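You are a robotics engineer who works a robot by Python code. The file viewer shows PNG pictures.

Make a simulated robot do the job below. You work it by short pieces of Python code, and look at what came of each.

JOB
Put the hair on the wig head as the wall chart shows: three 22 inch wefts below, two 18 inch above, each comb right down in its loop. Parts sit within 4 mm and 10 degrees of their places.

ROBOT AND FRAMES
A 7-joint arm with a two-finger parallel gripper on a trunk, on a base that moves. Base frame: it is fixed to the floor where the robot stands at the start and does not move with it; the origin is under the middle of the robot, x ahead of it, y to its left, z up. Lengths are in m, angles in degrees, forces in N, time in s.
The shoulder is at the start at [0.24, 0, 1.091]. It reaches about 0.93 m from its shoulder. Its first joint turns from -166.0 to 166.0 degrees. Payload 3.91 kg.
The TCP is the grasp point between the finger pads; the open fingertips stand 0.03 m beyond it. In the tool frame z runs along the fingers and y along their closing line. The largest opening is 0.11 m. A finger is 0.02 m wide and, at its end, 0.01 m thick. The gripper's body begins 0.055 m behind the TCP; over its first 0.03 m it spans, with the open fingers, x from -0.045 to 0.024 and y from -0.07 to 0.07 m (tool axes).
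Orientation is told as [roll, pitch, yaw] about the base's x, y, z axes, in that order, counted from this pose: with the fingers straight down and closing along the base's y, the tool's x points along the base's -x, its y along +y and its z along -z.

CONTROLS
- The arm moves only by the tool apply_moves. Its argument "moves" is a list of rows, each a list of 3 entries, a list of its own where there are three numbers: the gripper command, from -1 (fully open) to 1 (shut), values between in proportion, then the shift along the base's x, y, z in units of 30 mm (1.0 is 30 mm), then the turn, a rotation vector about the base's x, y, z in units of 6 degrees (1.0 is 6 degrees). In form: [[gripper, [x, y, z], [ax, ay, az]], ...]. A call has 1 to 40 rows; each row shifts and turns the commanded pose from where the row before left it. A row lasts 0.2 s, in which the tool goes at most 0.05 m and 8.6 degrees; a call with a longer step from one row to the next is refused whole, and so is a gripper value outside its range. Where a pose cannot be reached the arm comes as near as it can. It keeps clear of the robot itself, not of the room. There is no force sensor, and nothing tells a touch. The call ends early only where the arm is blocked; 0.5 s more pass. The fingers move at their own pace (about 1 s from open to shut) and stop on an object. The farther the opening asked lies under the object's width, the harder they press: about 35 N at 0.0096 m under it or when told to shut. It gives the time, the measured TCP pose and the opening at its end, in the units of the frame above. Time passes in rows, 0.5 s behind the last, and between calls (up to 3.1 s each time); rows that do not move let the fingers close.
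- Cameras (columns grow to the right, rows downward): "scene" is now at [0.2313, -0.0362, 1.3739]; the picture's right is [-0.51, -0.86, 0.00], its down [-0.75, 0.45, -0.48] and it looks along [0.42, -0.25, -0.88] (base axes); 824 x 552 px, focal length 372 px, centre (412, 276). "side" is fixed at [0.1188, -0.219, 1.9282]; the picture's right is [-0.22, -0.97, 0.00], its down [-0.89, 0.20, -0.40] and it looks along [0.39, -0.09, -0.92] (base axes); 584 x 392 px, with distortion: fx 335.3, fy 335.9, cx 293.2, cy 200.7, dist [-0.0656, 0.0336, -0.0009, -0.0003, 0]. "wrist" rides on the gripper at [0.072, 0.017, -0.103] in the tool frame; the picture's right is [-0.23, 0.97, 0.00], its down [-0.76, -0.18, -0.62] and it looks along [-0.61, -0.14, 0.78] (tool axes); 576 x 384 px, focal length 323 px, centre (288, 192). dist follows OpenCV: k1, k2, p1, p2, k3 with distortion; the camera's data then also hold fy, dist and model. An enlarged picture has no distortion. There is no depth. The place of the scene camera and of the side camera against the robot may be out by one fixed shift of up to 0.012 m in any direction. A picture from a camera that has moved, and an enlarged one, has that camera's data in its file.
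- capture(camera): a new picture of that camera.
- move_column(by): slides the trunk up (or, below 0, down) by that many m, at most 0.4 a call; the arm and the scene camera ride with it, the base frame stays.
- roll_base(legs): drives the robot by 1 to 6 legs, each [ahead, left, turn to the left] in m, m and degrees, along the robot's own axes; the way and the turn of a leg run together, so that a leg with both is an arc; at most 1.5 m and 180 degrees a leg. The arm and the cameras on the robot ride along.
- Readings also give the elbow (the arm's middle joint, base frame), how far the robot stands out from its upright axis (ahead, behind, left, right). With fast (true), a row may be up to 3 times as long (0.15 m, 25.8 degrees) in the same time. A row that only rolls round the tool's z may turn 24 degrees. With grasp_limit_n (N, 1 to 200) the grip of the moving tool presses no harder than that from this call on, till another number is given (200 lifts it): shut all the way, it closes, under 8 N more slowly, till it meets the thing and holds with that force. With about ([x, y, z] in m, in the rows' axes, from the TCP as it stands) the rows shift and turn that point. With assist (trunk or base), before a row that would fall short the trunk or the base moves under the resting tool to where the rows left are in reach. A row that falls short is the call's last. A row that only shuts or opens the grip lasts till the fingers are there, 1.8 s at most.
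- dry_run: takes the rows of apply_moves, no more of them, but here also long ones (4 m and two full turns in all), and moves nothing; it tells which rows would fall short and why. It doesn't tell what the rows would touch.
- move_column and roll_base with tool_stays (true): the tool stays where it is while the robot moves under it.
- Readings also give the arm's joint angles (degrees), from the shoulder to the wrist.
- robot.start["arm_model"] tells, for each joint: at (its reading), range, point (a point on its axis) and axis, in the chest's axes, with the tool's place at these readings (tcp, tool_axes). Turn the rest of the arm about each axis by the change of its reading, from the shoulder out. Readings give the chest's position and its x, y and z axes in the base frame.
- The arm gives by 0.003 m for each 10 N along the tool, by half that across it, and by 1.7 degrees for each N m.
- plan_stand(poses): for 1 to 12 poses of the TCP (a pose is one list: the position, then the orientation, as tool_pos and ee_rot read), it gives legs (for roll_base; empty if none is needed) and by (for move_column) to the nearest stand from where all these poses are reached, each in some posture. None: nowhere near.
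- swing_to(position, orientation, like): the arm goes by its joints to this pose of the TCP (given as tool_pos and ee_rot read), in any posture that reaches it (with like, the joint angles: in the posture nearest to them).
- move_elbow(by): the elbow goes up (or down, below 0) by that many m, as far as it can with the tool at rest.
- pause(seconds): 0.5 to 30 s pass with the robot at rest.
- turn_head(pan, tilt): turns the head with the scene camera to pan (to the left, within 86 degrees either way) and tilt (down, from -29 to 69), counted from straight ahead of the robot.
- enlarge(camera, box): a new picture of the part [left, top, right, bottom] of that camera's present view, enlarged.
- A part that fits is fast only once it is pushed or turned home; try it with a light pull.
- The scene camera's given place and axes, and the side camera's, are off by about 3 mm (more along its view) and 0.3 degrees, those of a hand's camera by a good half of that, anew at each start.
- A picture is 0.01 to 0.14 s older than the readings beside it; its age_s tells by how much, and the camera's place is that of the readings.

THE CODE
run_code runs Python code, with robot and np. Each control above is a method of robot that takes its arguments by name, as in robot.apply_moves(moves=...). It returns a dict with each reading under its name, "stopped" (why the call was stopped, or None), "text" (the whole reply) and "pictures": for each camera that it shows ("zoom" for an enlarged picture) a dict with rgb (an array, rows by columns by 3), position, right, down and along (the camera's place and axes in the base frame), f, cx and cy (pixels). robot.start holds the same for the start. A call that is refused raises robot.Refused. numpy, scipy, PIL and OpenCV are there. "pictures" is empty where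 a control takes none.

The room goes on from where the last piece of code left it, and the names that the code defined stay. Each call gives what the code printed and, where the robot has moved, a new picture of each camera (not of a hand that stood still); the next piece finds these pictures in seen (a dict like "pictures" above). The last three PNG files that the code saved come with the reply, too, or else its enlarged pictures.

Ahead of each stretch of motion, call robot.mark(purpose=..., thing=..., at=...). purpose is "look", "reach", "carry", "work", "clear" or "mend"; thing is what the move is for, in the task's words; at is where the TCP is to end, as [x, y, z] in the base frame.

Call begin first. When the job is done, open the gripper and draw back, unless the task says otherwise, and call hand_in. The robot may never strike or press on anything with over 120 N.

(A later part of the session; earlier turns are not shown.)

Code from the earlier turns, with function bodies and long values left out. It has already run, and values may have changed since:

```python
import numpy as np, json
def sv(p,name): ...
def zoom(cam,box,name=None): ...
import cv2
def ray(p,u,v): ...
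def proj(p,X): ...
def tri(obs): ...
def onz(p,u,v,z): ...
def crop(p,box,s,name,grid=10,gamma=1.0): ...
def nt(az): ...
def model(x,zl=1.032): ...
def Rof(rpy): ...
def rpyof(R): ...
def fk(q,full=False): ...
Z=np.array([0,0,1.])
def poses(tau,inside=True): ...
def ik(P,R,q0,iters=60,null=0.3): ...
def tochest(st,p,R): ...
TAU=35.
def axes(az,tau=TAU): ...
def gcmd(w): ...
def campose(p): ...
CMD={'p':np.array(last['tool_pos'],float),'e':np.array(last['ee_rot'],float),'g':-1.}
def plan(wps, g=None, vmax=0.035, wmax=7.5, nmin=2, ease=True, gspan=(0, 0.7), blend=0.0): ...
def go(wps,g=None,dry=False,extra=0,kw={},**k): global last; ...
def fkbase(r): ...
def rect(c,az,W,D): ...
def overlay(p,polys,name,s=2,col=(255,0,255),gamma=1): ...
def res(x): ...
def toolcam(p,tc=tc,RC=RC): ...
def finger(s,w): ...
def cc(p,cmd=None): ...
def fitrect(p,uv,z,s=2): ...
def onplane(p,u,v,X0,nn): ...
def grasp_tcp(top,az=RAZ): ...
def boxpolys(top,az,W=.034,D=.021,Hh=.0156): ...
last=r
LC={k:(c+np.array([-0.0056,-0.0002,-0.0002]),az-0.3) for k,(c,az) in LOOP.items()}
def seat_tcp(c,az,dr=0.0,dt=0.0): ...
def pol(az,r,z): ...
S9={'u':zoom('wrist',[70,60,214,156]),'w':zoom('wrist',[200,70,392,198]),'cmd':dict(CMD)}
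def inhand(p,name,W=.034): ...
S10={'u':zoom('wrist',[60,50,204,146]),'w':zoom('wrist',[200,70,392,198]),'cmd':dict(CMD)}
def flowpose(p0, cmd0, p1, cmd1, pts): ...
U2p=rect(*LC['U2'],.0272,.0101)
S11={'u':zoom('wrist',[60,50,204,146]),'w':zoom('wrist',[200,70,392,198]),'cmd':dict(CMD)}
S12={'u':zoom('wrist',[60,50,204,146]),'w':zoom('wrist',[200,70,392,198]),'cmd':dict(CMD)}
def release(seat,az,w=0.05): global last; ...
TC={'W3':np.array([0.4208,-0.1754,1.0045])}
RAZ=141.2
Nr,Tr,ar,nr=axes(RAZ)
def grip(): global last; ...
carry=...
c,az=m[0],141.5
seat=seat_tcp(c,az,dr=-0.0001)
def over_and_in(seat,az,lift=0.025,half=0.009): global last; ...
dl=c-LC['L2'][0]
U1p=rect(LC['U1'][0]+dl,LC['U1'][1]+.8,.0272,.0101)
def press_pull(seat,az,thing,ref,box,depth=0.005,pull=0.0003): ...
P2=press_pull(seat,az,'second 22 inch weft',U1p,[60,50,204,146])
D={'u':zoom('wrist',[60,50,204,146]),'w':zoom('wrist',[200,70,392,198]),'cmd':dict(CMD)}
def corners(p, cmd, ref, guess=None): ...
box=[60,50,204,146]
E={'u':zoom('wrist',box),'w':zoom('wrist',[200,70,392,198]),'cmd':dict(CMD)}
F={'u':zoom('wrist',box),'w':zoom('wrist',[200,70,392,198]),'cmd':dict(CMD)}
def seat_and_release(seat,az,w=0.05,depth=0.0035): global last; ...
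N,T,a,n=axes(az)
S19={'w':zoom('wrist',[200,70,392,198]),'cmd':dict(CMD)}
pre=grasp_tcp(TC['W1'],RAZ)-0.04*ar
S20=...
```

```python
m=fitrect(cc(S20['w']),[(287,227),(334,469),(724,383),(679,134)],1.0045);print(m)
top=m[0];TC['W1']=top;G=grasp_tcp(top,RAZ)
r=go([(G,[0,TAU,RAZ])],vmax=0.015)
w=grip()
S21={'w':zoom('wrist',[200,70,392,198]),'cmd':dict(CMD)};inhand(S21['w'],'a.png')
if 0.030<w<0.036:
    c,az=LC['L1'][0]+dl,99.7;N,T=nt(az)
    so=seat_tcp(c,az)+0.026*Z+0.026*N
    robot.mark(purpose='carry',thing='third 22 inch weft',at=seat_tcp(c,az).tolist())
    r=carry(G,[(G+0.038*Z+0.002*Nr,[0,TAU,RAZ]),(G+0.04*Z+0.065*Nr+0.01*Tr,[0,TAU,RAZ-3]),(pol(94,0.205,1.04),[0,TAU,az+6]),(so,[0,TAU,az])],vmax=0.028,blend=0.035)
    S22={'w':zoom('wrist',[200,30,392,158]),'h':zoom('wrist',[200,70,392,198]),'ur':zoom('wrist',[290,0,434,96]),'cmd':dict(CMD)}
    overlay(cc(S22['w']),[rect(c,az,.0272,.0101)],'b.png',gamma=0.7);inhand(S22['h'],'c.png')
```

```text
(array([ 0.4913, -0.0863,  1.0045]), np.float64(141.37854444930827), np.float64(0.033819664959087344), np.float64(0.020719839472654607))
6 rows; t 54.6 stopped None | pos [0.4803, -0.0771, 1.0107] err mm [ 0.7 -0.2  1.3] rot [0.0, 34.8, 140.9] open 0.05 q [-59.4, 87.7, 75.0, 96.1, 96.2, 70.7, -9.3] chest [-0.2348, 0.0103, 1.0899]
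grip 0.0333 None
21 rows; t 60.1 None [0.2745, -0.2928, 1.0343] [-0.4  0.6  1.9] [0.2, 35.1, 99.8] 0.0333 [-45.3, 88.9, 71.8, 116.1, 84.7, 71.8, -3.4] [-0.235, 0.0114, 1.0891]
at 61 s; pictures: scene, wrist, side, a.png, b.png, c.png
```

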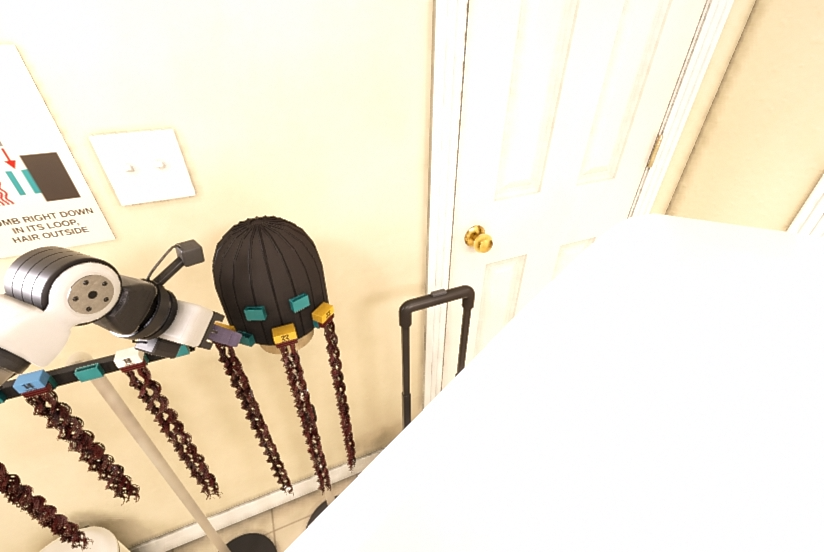

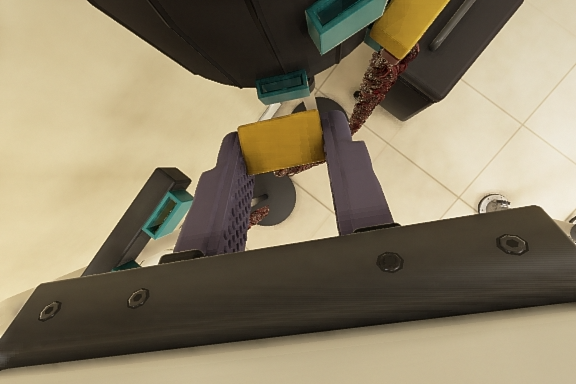

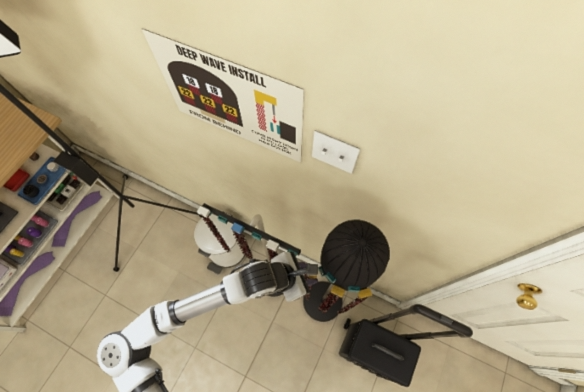

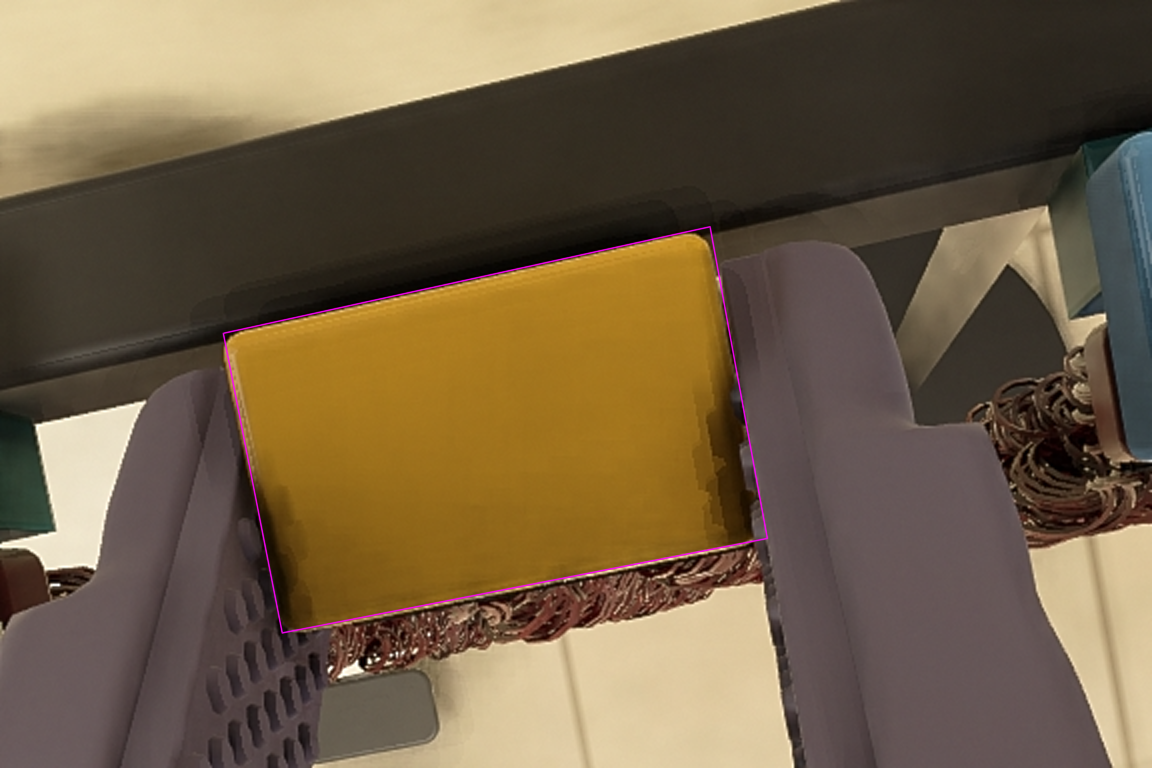

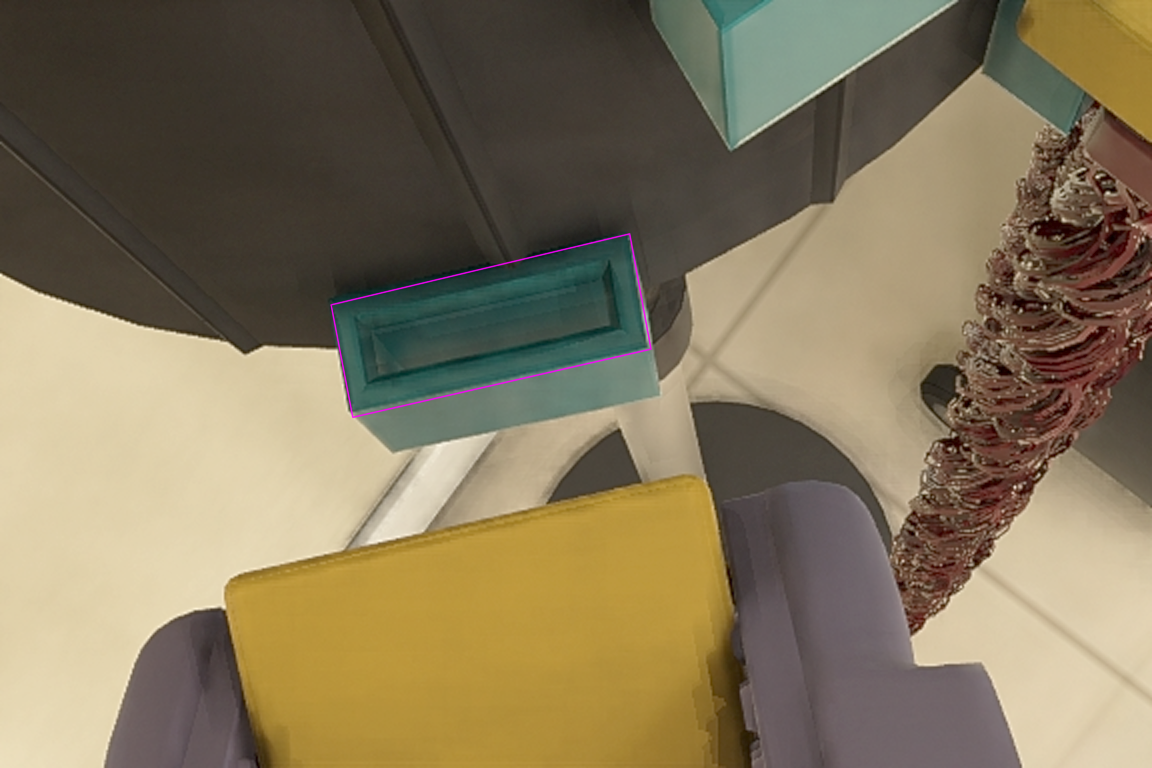

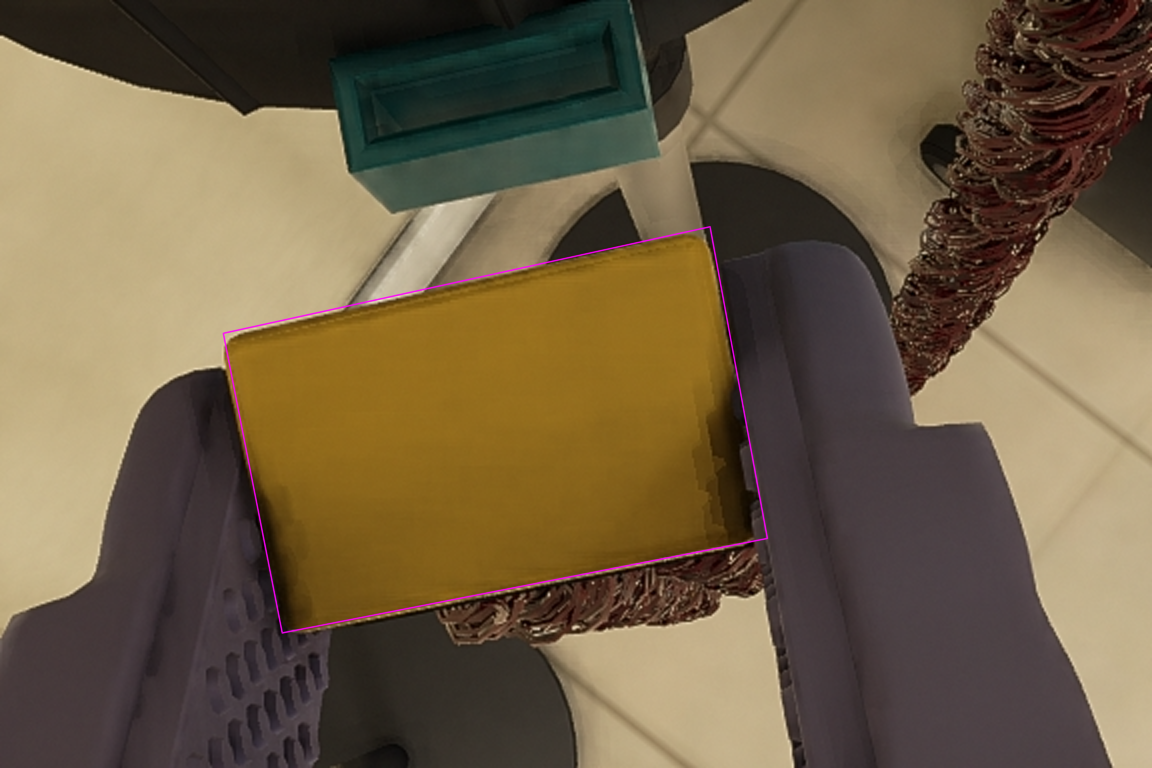

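```python
m=fitrect(cc(S22['w']),[(330,301),(351,413),(650,348),(630,234)],0.9855);print(m)
c,az=m[0],99.9
seat=seat_tcp(c,az,dr=-0.0001)
r=over_and_in(seat,az)
S23={'u':zoom('wrist',[290,0,470,120]),'w':zoom('wrist',[200,70,392,198]),'cmd':dict(CMD)}
overlay(cc(S23['u']),[U1p],'a.png',gamma=0.7);inhand(S23['w'],'b.png')
S23['s']=zoom('scene',[180,280,318,372],'c.png')
```

```text
(array([ 0.2832, -0.3422,  0.9855]), np.float64(99.00463798718297), np.float64(0.027239420539129002), np.float64(0.010007905141813808))
11 rows; t 63.4 None [0.2801, -0.3182, 1.0169] [0.9 1.1 1.5] [0.1, 35.1, 99.8] 0.0333 [-0.235, 0.0115, 1.0891]
at 64 s; pictures: scene, wrist, side, a.png, b.png, c.png
```

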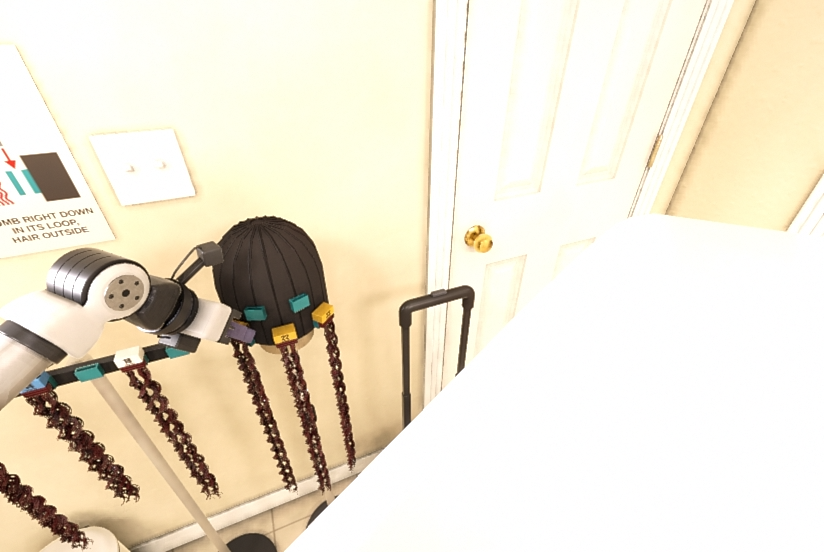

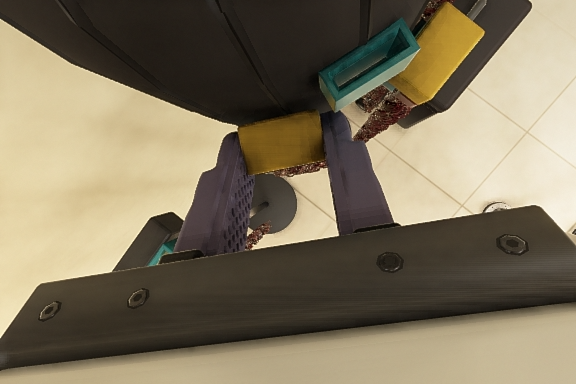

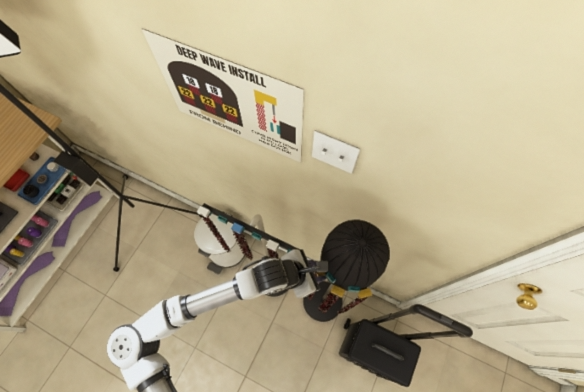

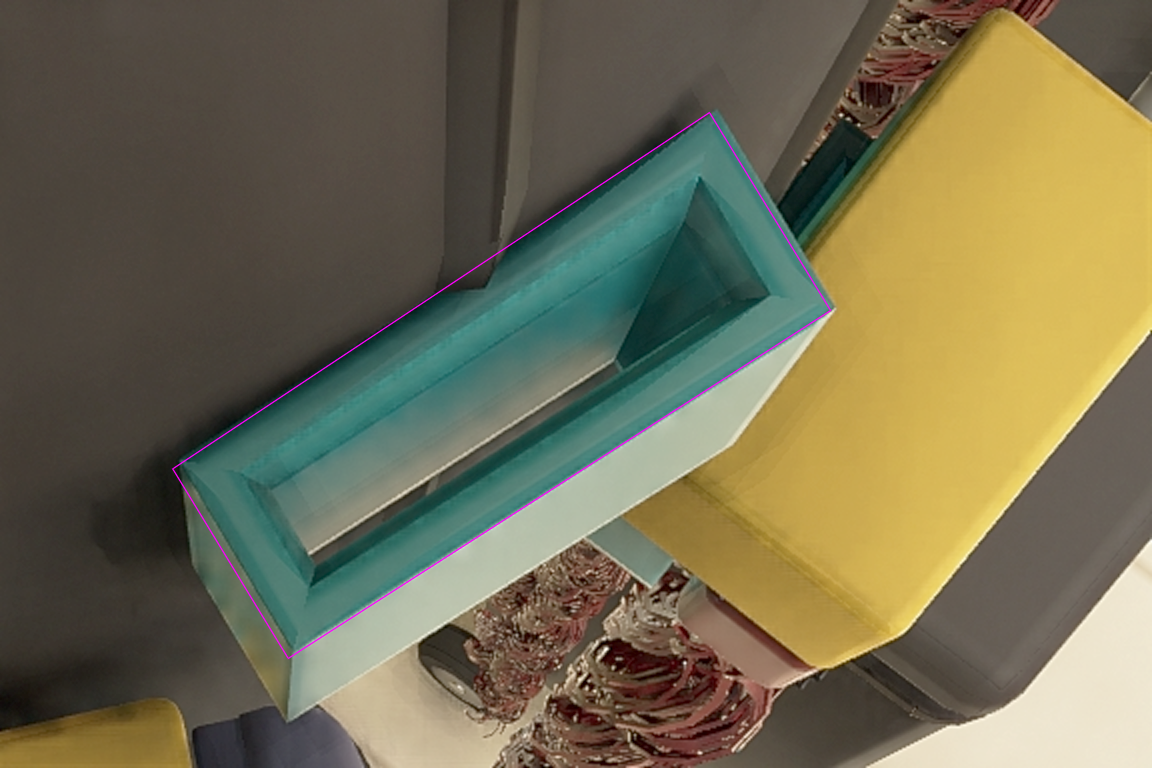

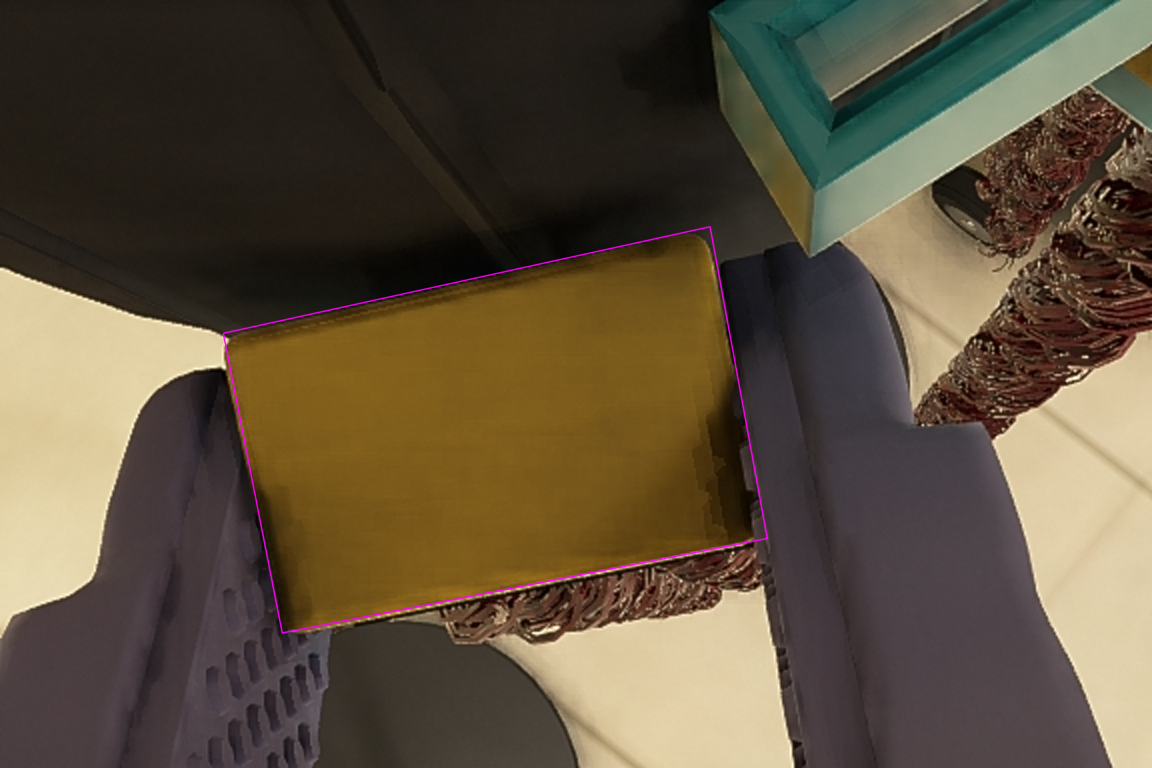

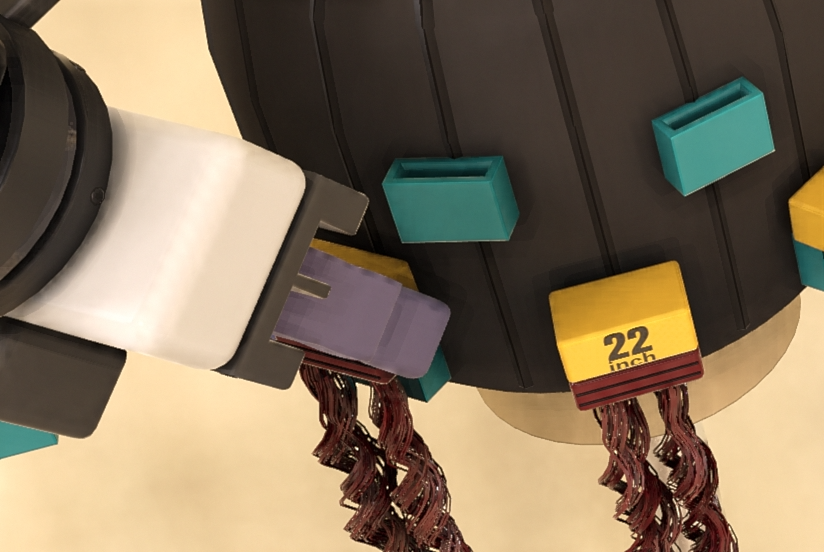

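```python
robot.mark(purpose='work',thing='third 22 inch weft: comb right down in its loop',at=seat.tolist())
r=go([(seat-0.0045*Z,[0,TAU,az])],vmax=0.005,extra=1)
S24={'u':zoom('wrist',[290,0,470,120]),'w':zoom('wrist',[200,70,392,198]),'cmd':dict(CMD)}
lag=r['tool_pos'][2]-CMD['p'][2];print('lag',lag)
overlay(cc(S24['u']),[rect(LC['U1'][0]+dl-0.003*Z,LC['U1'][1]+.8,.0272,.0101)],'a.png',gamma=0.7)
N,T,a,n=axes(az)
def let_go(seat,w):
    global last
    d=seat-0.0025*Z-CMD['p']
    r=robot.apply_moves(moves=[[1,(d/0.03).tolist(),[0,0,0]],[gcmd(w),[0,0,0],[0,0,0]]]);last=r
    CMD.update(p=CMD['p']+d,g=gcmd(w));print('open',r['opening'],r['stopped'])
if lag<0.006:
    robot.mark(purpose='clear',thing='third 22 inch weft',at=(seat-0.055*a).tolist())
    let_go(seat,0.048)
    TC['W4']=np.array([0.4184,-0.1758,1.0045])+0.058*Tr
    pre=grasp_tcp(TC['W4'],RAZ)-0.04*ar
    if last['opening']>0.044:
        robot.mark(purpose='reach',thing='18 inch weft',at=grasp_tcp(TC['W4'],RAZ).tolist())
        r=go([(seat-0.06*a,[0,TAU,az]),(pre+0.012*Nr+0.012*Z+0.02*Tr,[0,TAU,RAZ-6]),(pre,[0,TAU,RAZ])],vmax=0.03,blend=0.025,extra=1)
        S25={'w':zoom('wrist',[200,50,392,178]),'cmd':dict(CMD)}
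        overlay(cc(S25['w']),[rect(TC['W4'],RAZ,.0305,.021)],'b.png')
        S25['s']=zoom('scene',[215,270,353,362],'c.png')
```

```text
7 rows; t 65.4 stopped None | pos [0.2799, -0.3189, 1.0053] err mm [0.7 0.4 3.4] rot [0.2, 35.3, 99.8] open 0.0333 q [-42.1, 87.6, 75.7, 114.5, 88.8, 68.8, -4.5] chest [-0.2353, 0.0116, 1.0893]
lag 0.003403993340264533
open 0.0483 None
12 rows; t 69.1 stopped None | pos [0.3532, -0.195, 1.0438] err mm [0.7 2.2 1.6] rot [0.1, 35.0, 140.8] open 0.0483 q [-55.3, 94.8, 73.9, 117.9, 99.1, 73.7, -38.0] chest [-0.2344, 0.0105, 1.0915]
at 71 s; pictures: scene, wrist, side, a.png, b.png, c.png
```

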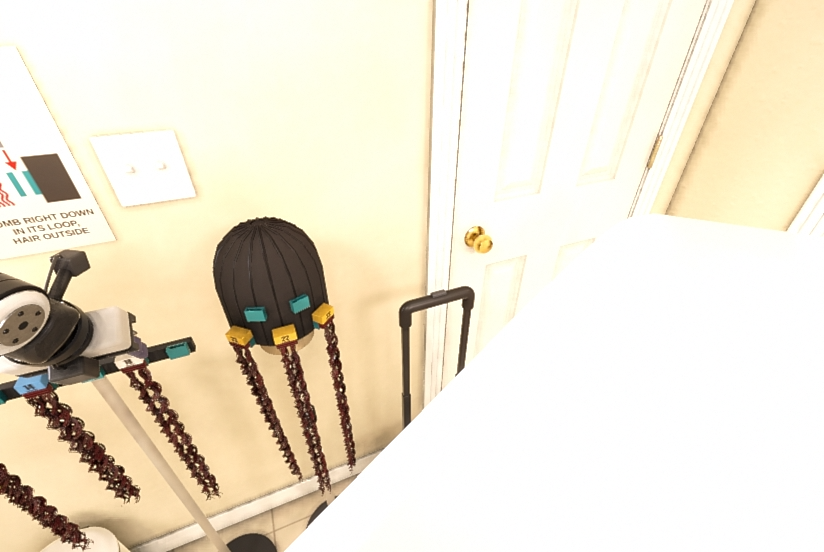

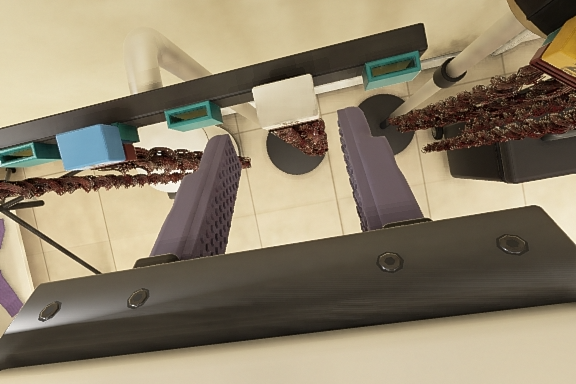

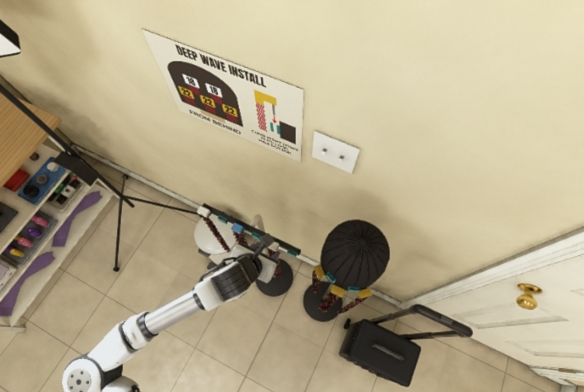

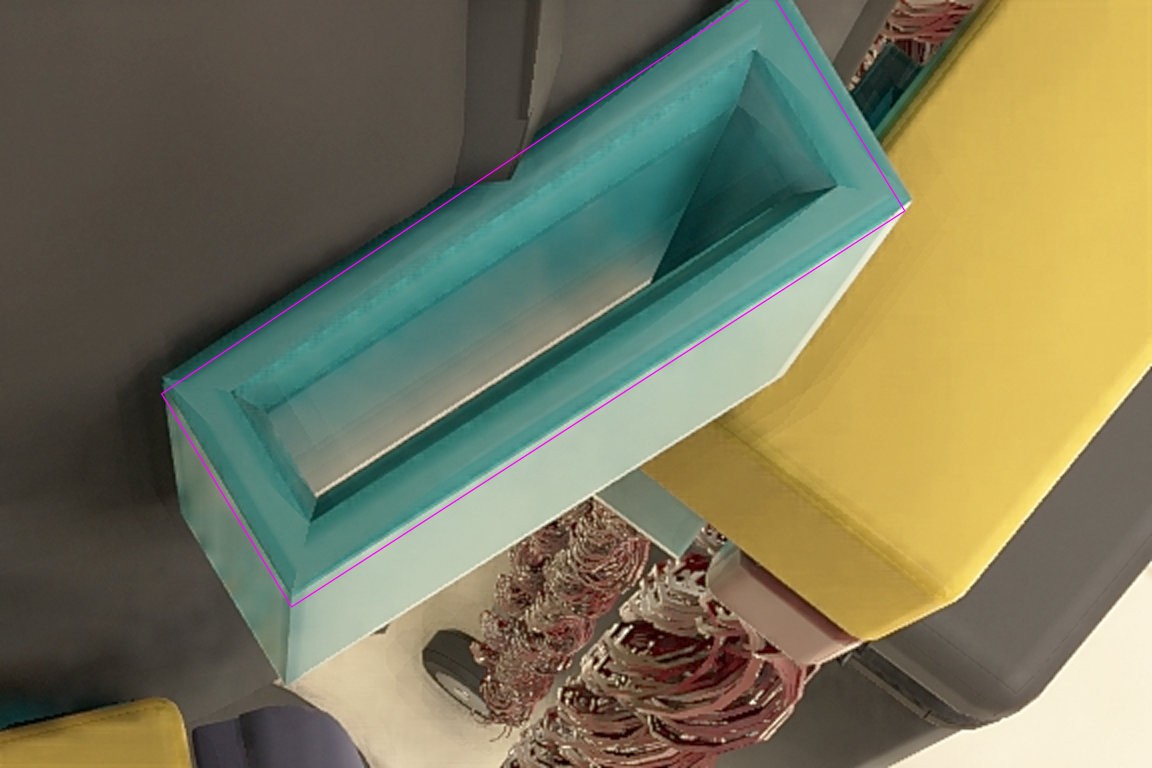

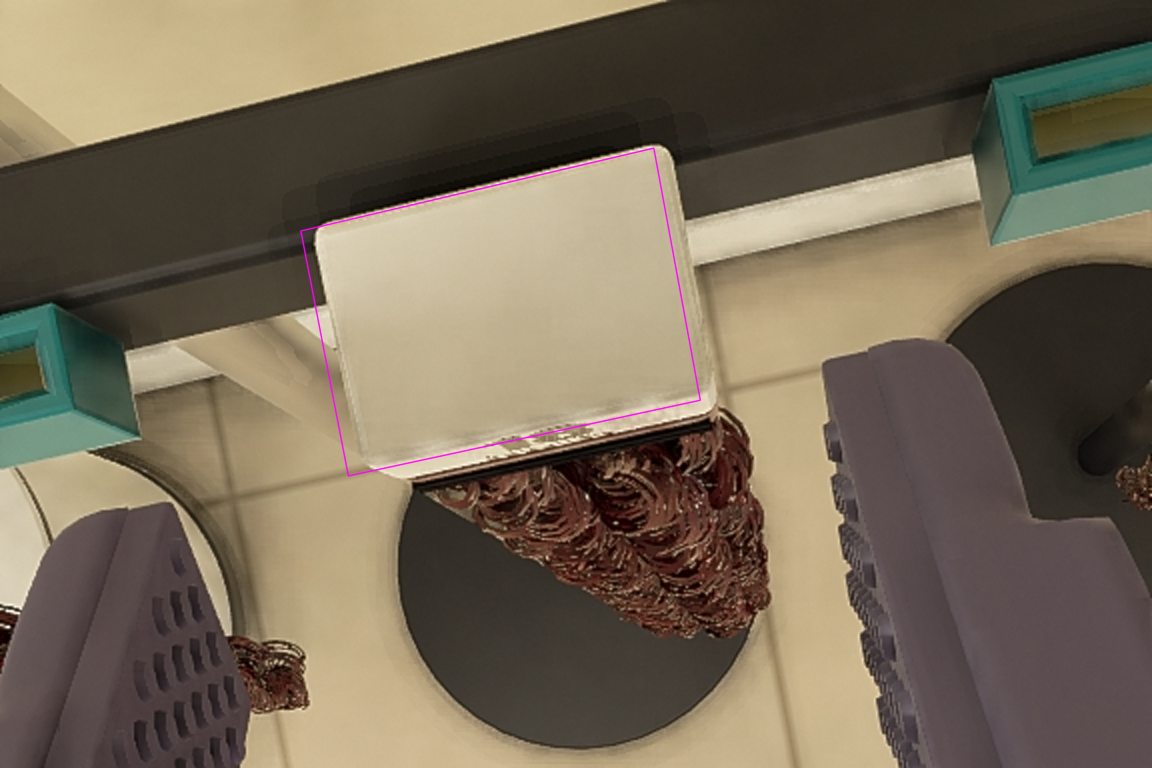

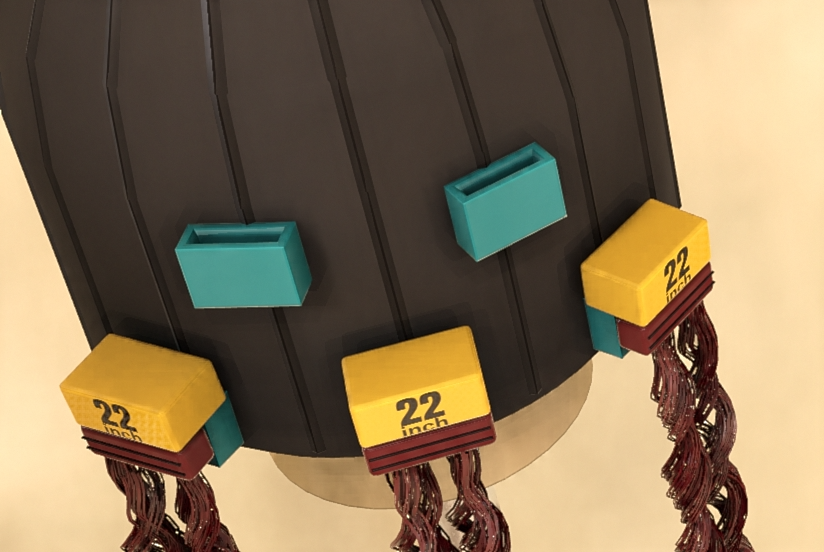

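```python
m=fitrect(cc(S25['w']),[(313,226),(360,470),(715,393),(668,141)],1.0045);print(m)
top=m[0];TC['W4']=top;G=grasp_tcp(top,RAZ)
r=go([(G,[0,TAU,RAZ])],vmax=0.015)
w=grip()
S26={'w':zoom('wrist',[200,70,392,198]),'cmd':dict(CMD)};inhand(S26['w'],'a.png',W=.0305)
if 0.027<w<0.033:
    c,az=LC['U2'][0]+dl,162.2;N,T=nt(az)
    so=seat_tcp(c,az)+0.026*Z+0.028*N
    robot.mark(purpose='carry',thing='18 inch weft',at=seat_tcp(c,az).tolist())
    r=carry(G,[(G+0.04*Z+0.002*Nr,[0,TAU,RAZ]),(G+0.055*Z+0.075*Nr+0.015*Tr,[0,TAU,RAZ]),(pol(128,0.205,1.085),[0,TAU,150]),(pol(157,0.19,1.093),[0,TAU,az]),(so,[0,TAU,az])],vmax=0.024,blend=0.035)
    if r:
        S27={'w':zoom('wrist',[200,30,392,158]),'h':zoom('wrist',[200,70,392,198]),'full':seen['wrist'],'cmd':dict(CMD)}
        overlay(cc(S27['w']),[rect(c,az,.0272,.0101)],'b.png',gamma=0.7);inhand(S27['h'],'c.png',W=.0305)
```

```text
(array([ 0.3815, -0.2221,  1.0045]), np.float64(141.36419019272628), np.float64(0.030673099439928603), np.float64(0.020934521202589422))
6 rows; t 76.0 stopped None | pos [0.3715, -0.2126, 1.0101] err mm [1.7 0.1 0.7] rot [0.1, 35.1, 141.2] open 0.0483 q [-52.4, 92.9, 78.4, 115.5, 103.8, 71.3, -39.0] chest [-0.2345, 0.0105, 1.0915]
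grip 0.0303 None
24 rows; t 82.1 None [0.1614, -0.3879, 1.0923] [0.9 1.4 0.1] [0.1, 35.0, 162.0] 0.0303 [-15.8, 112.6, 75.0, 119.2, 97.8, 97.0, -98.1] [-0.2345, 0.0105, 1.0915]
at 83 s; pictures: scene, wrist, side, a.png, b.png, c.png
```

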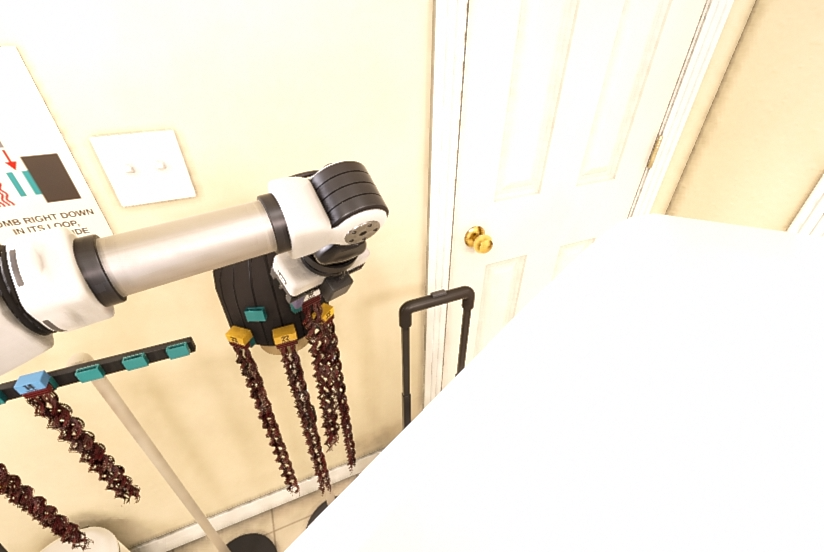

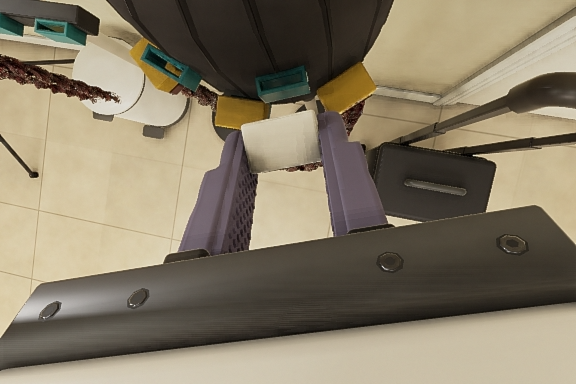

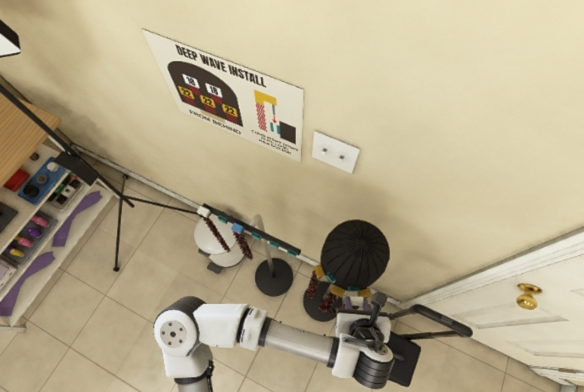

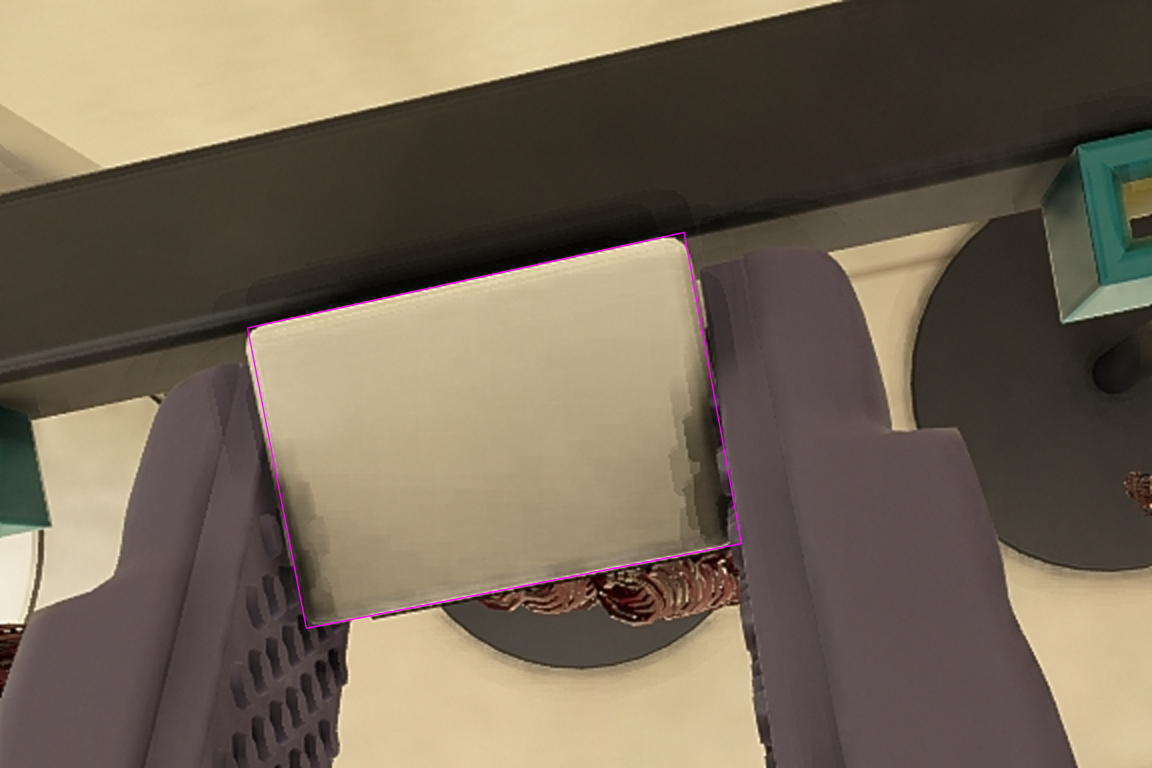

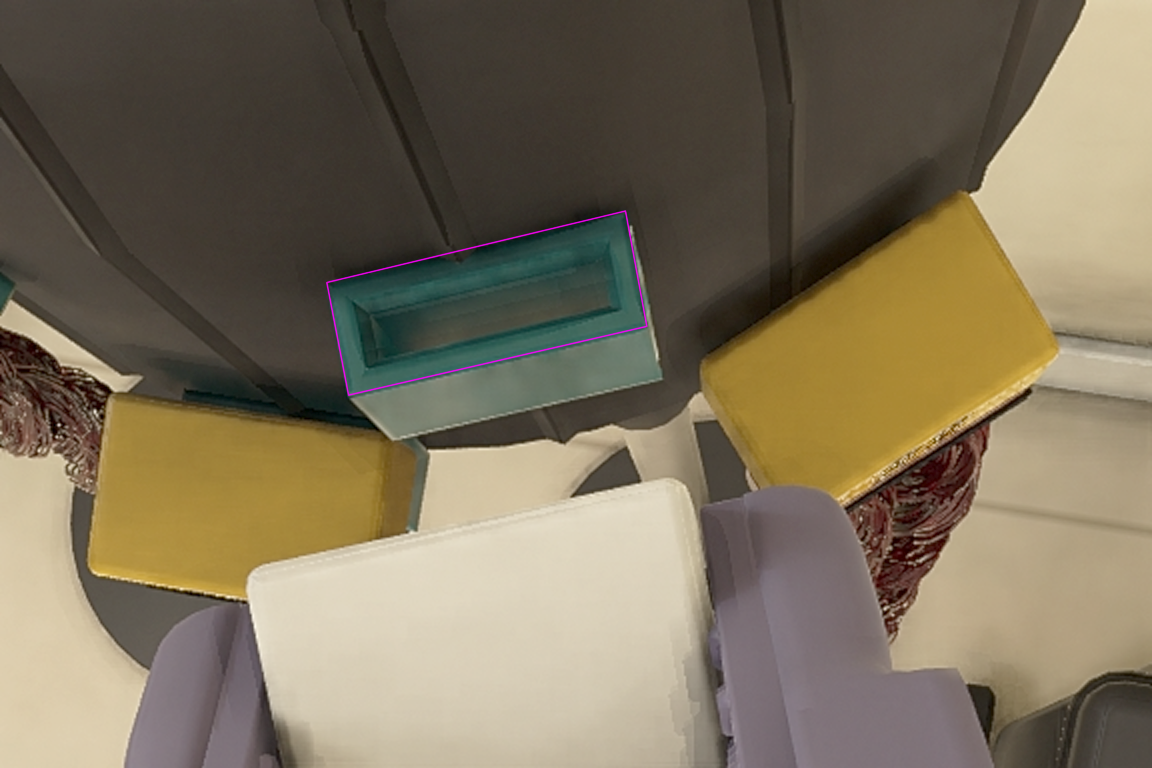

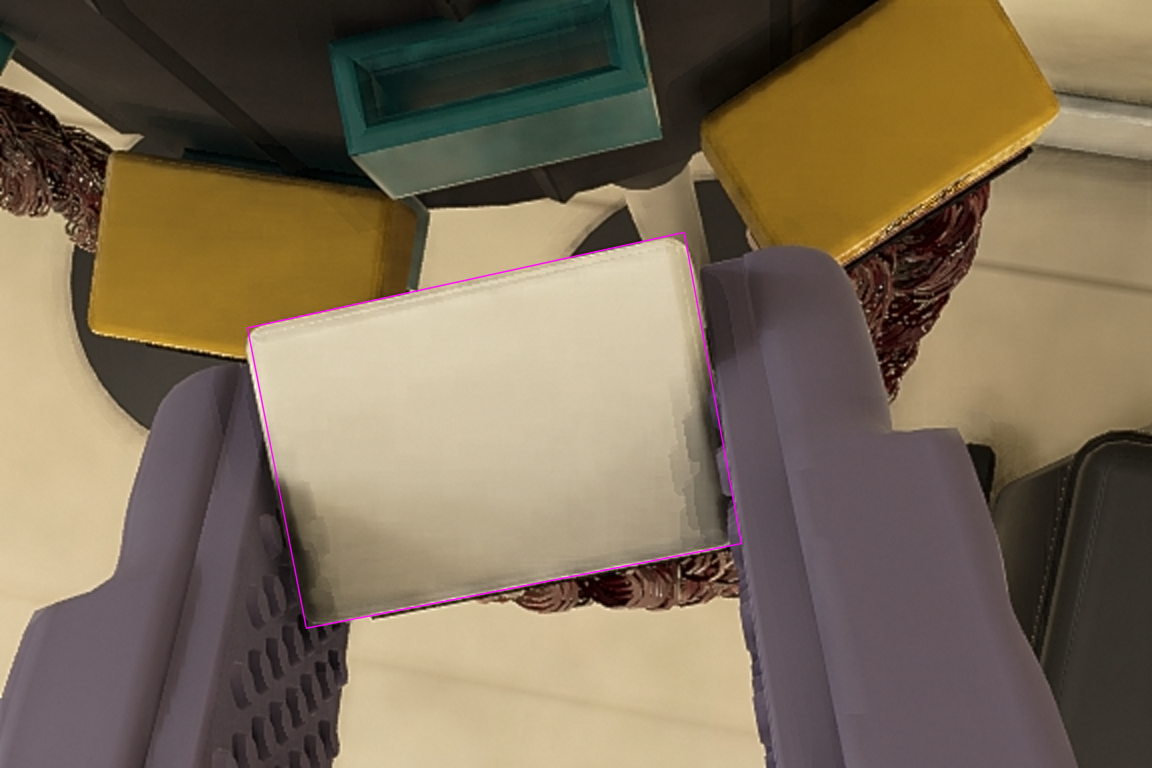

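```python
m=fitrect(cc(S27['w']),[(329,284),(350,396),(648,327),(628,212)],1.0453);print(m)
c,az=m[0],162.3
seat=seat_tcp(c,az,dr=-0.0001)
S27['u']=zoom('wrist',[110,10,254,106])
overlay(cc(S27['u']),[U1p],'c.png',gamma=0.7)
r=over_and_in(seat,az)
S28={'u':zoom('wrist',[100,60,244,156]),'w':zoom('wrist',[200,70,392,198]),'cmd':dict(CMD)}
overlay(cc(S28['u']),[U1p],'a.png',gamma=0.7);inhand(S28['w'],'b.png',W=.0305)
```

```text
(array([ 0.2092, -0.4052,  1.0453]), np.float64(162.27088654639212), np.float64(0.02720294896496842), np.float64(0.010038770974291409))
11 rows; t 88.3 None [0.1862, -0.3977, 1.0769] [-0.8  0.4  1.7] [0.1, 35.0, 162.0] 0.0303 [-0.2351, 0.0103, 1.0918]
at 89 s; pictures: scene, wrist, side, c.png, a.png, b.png
```

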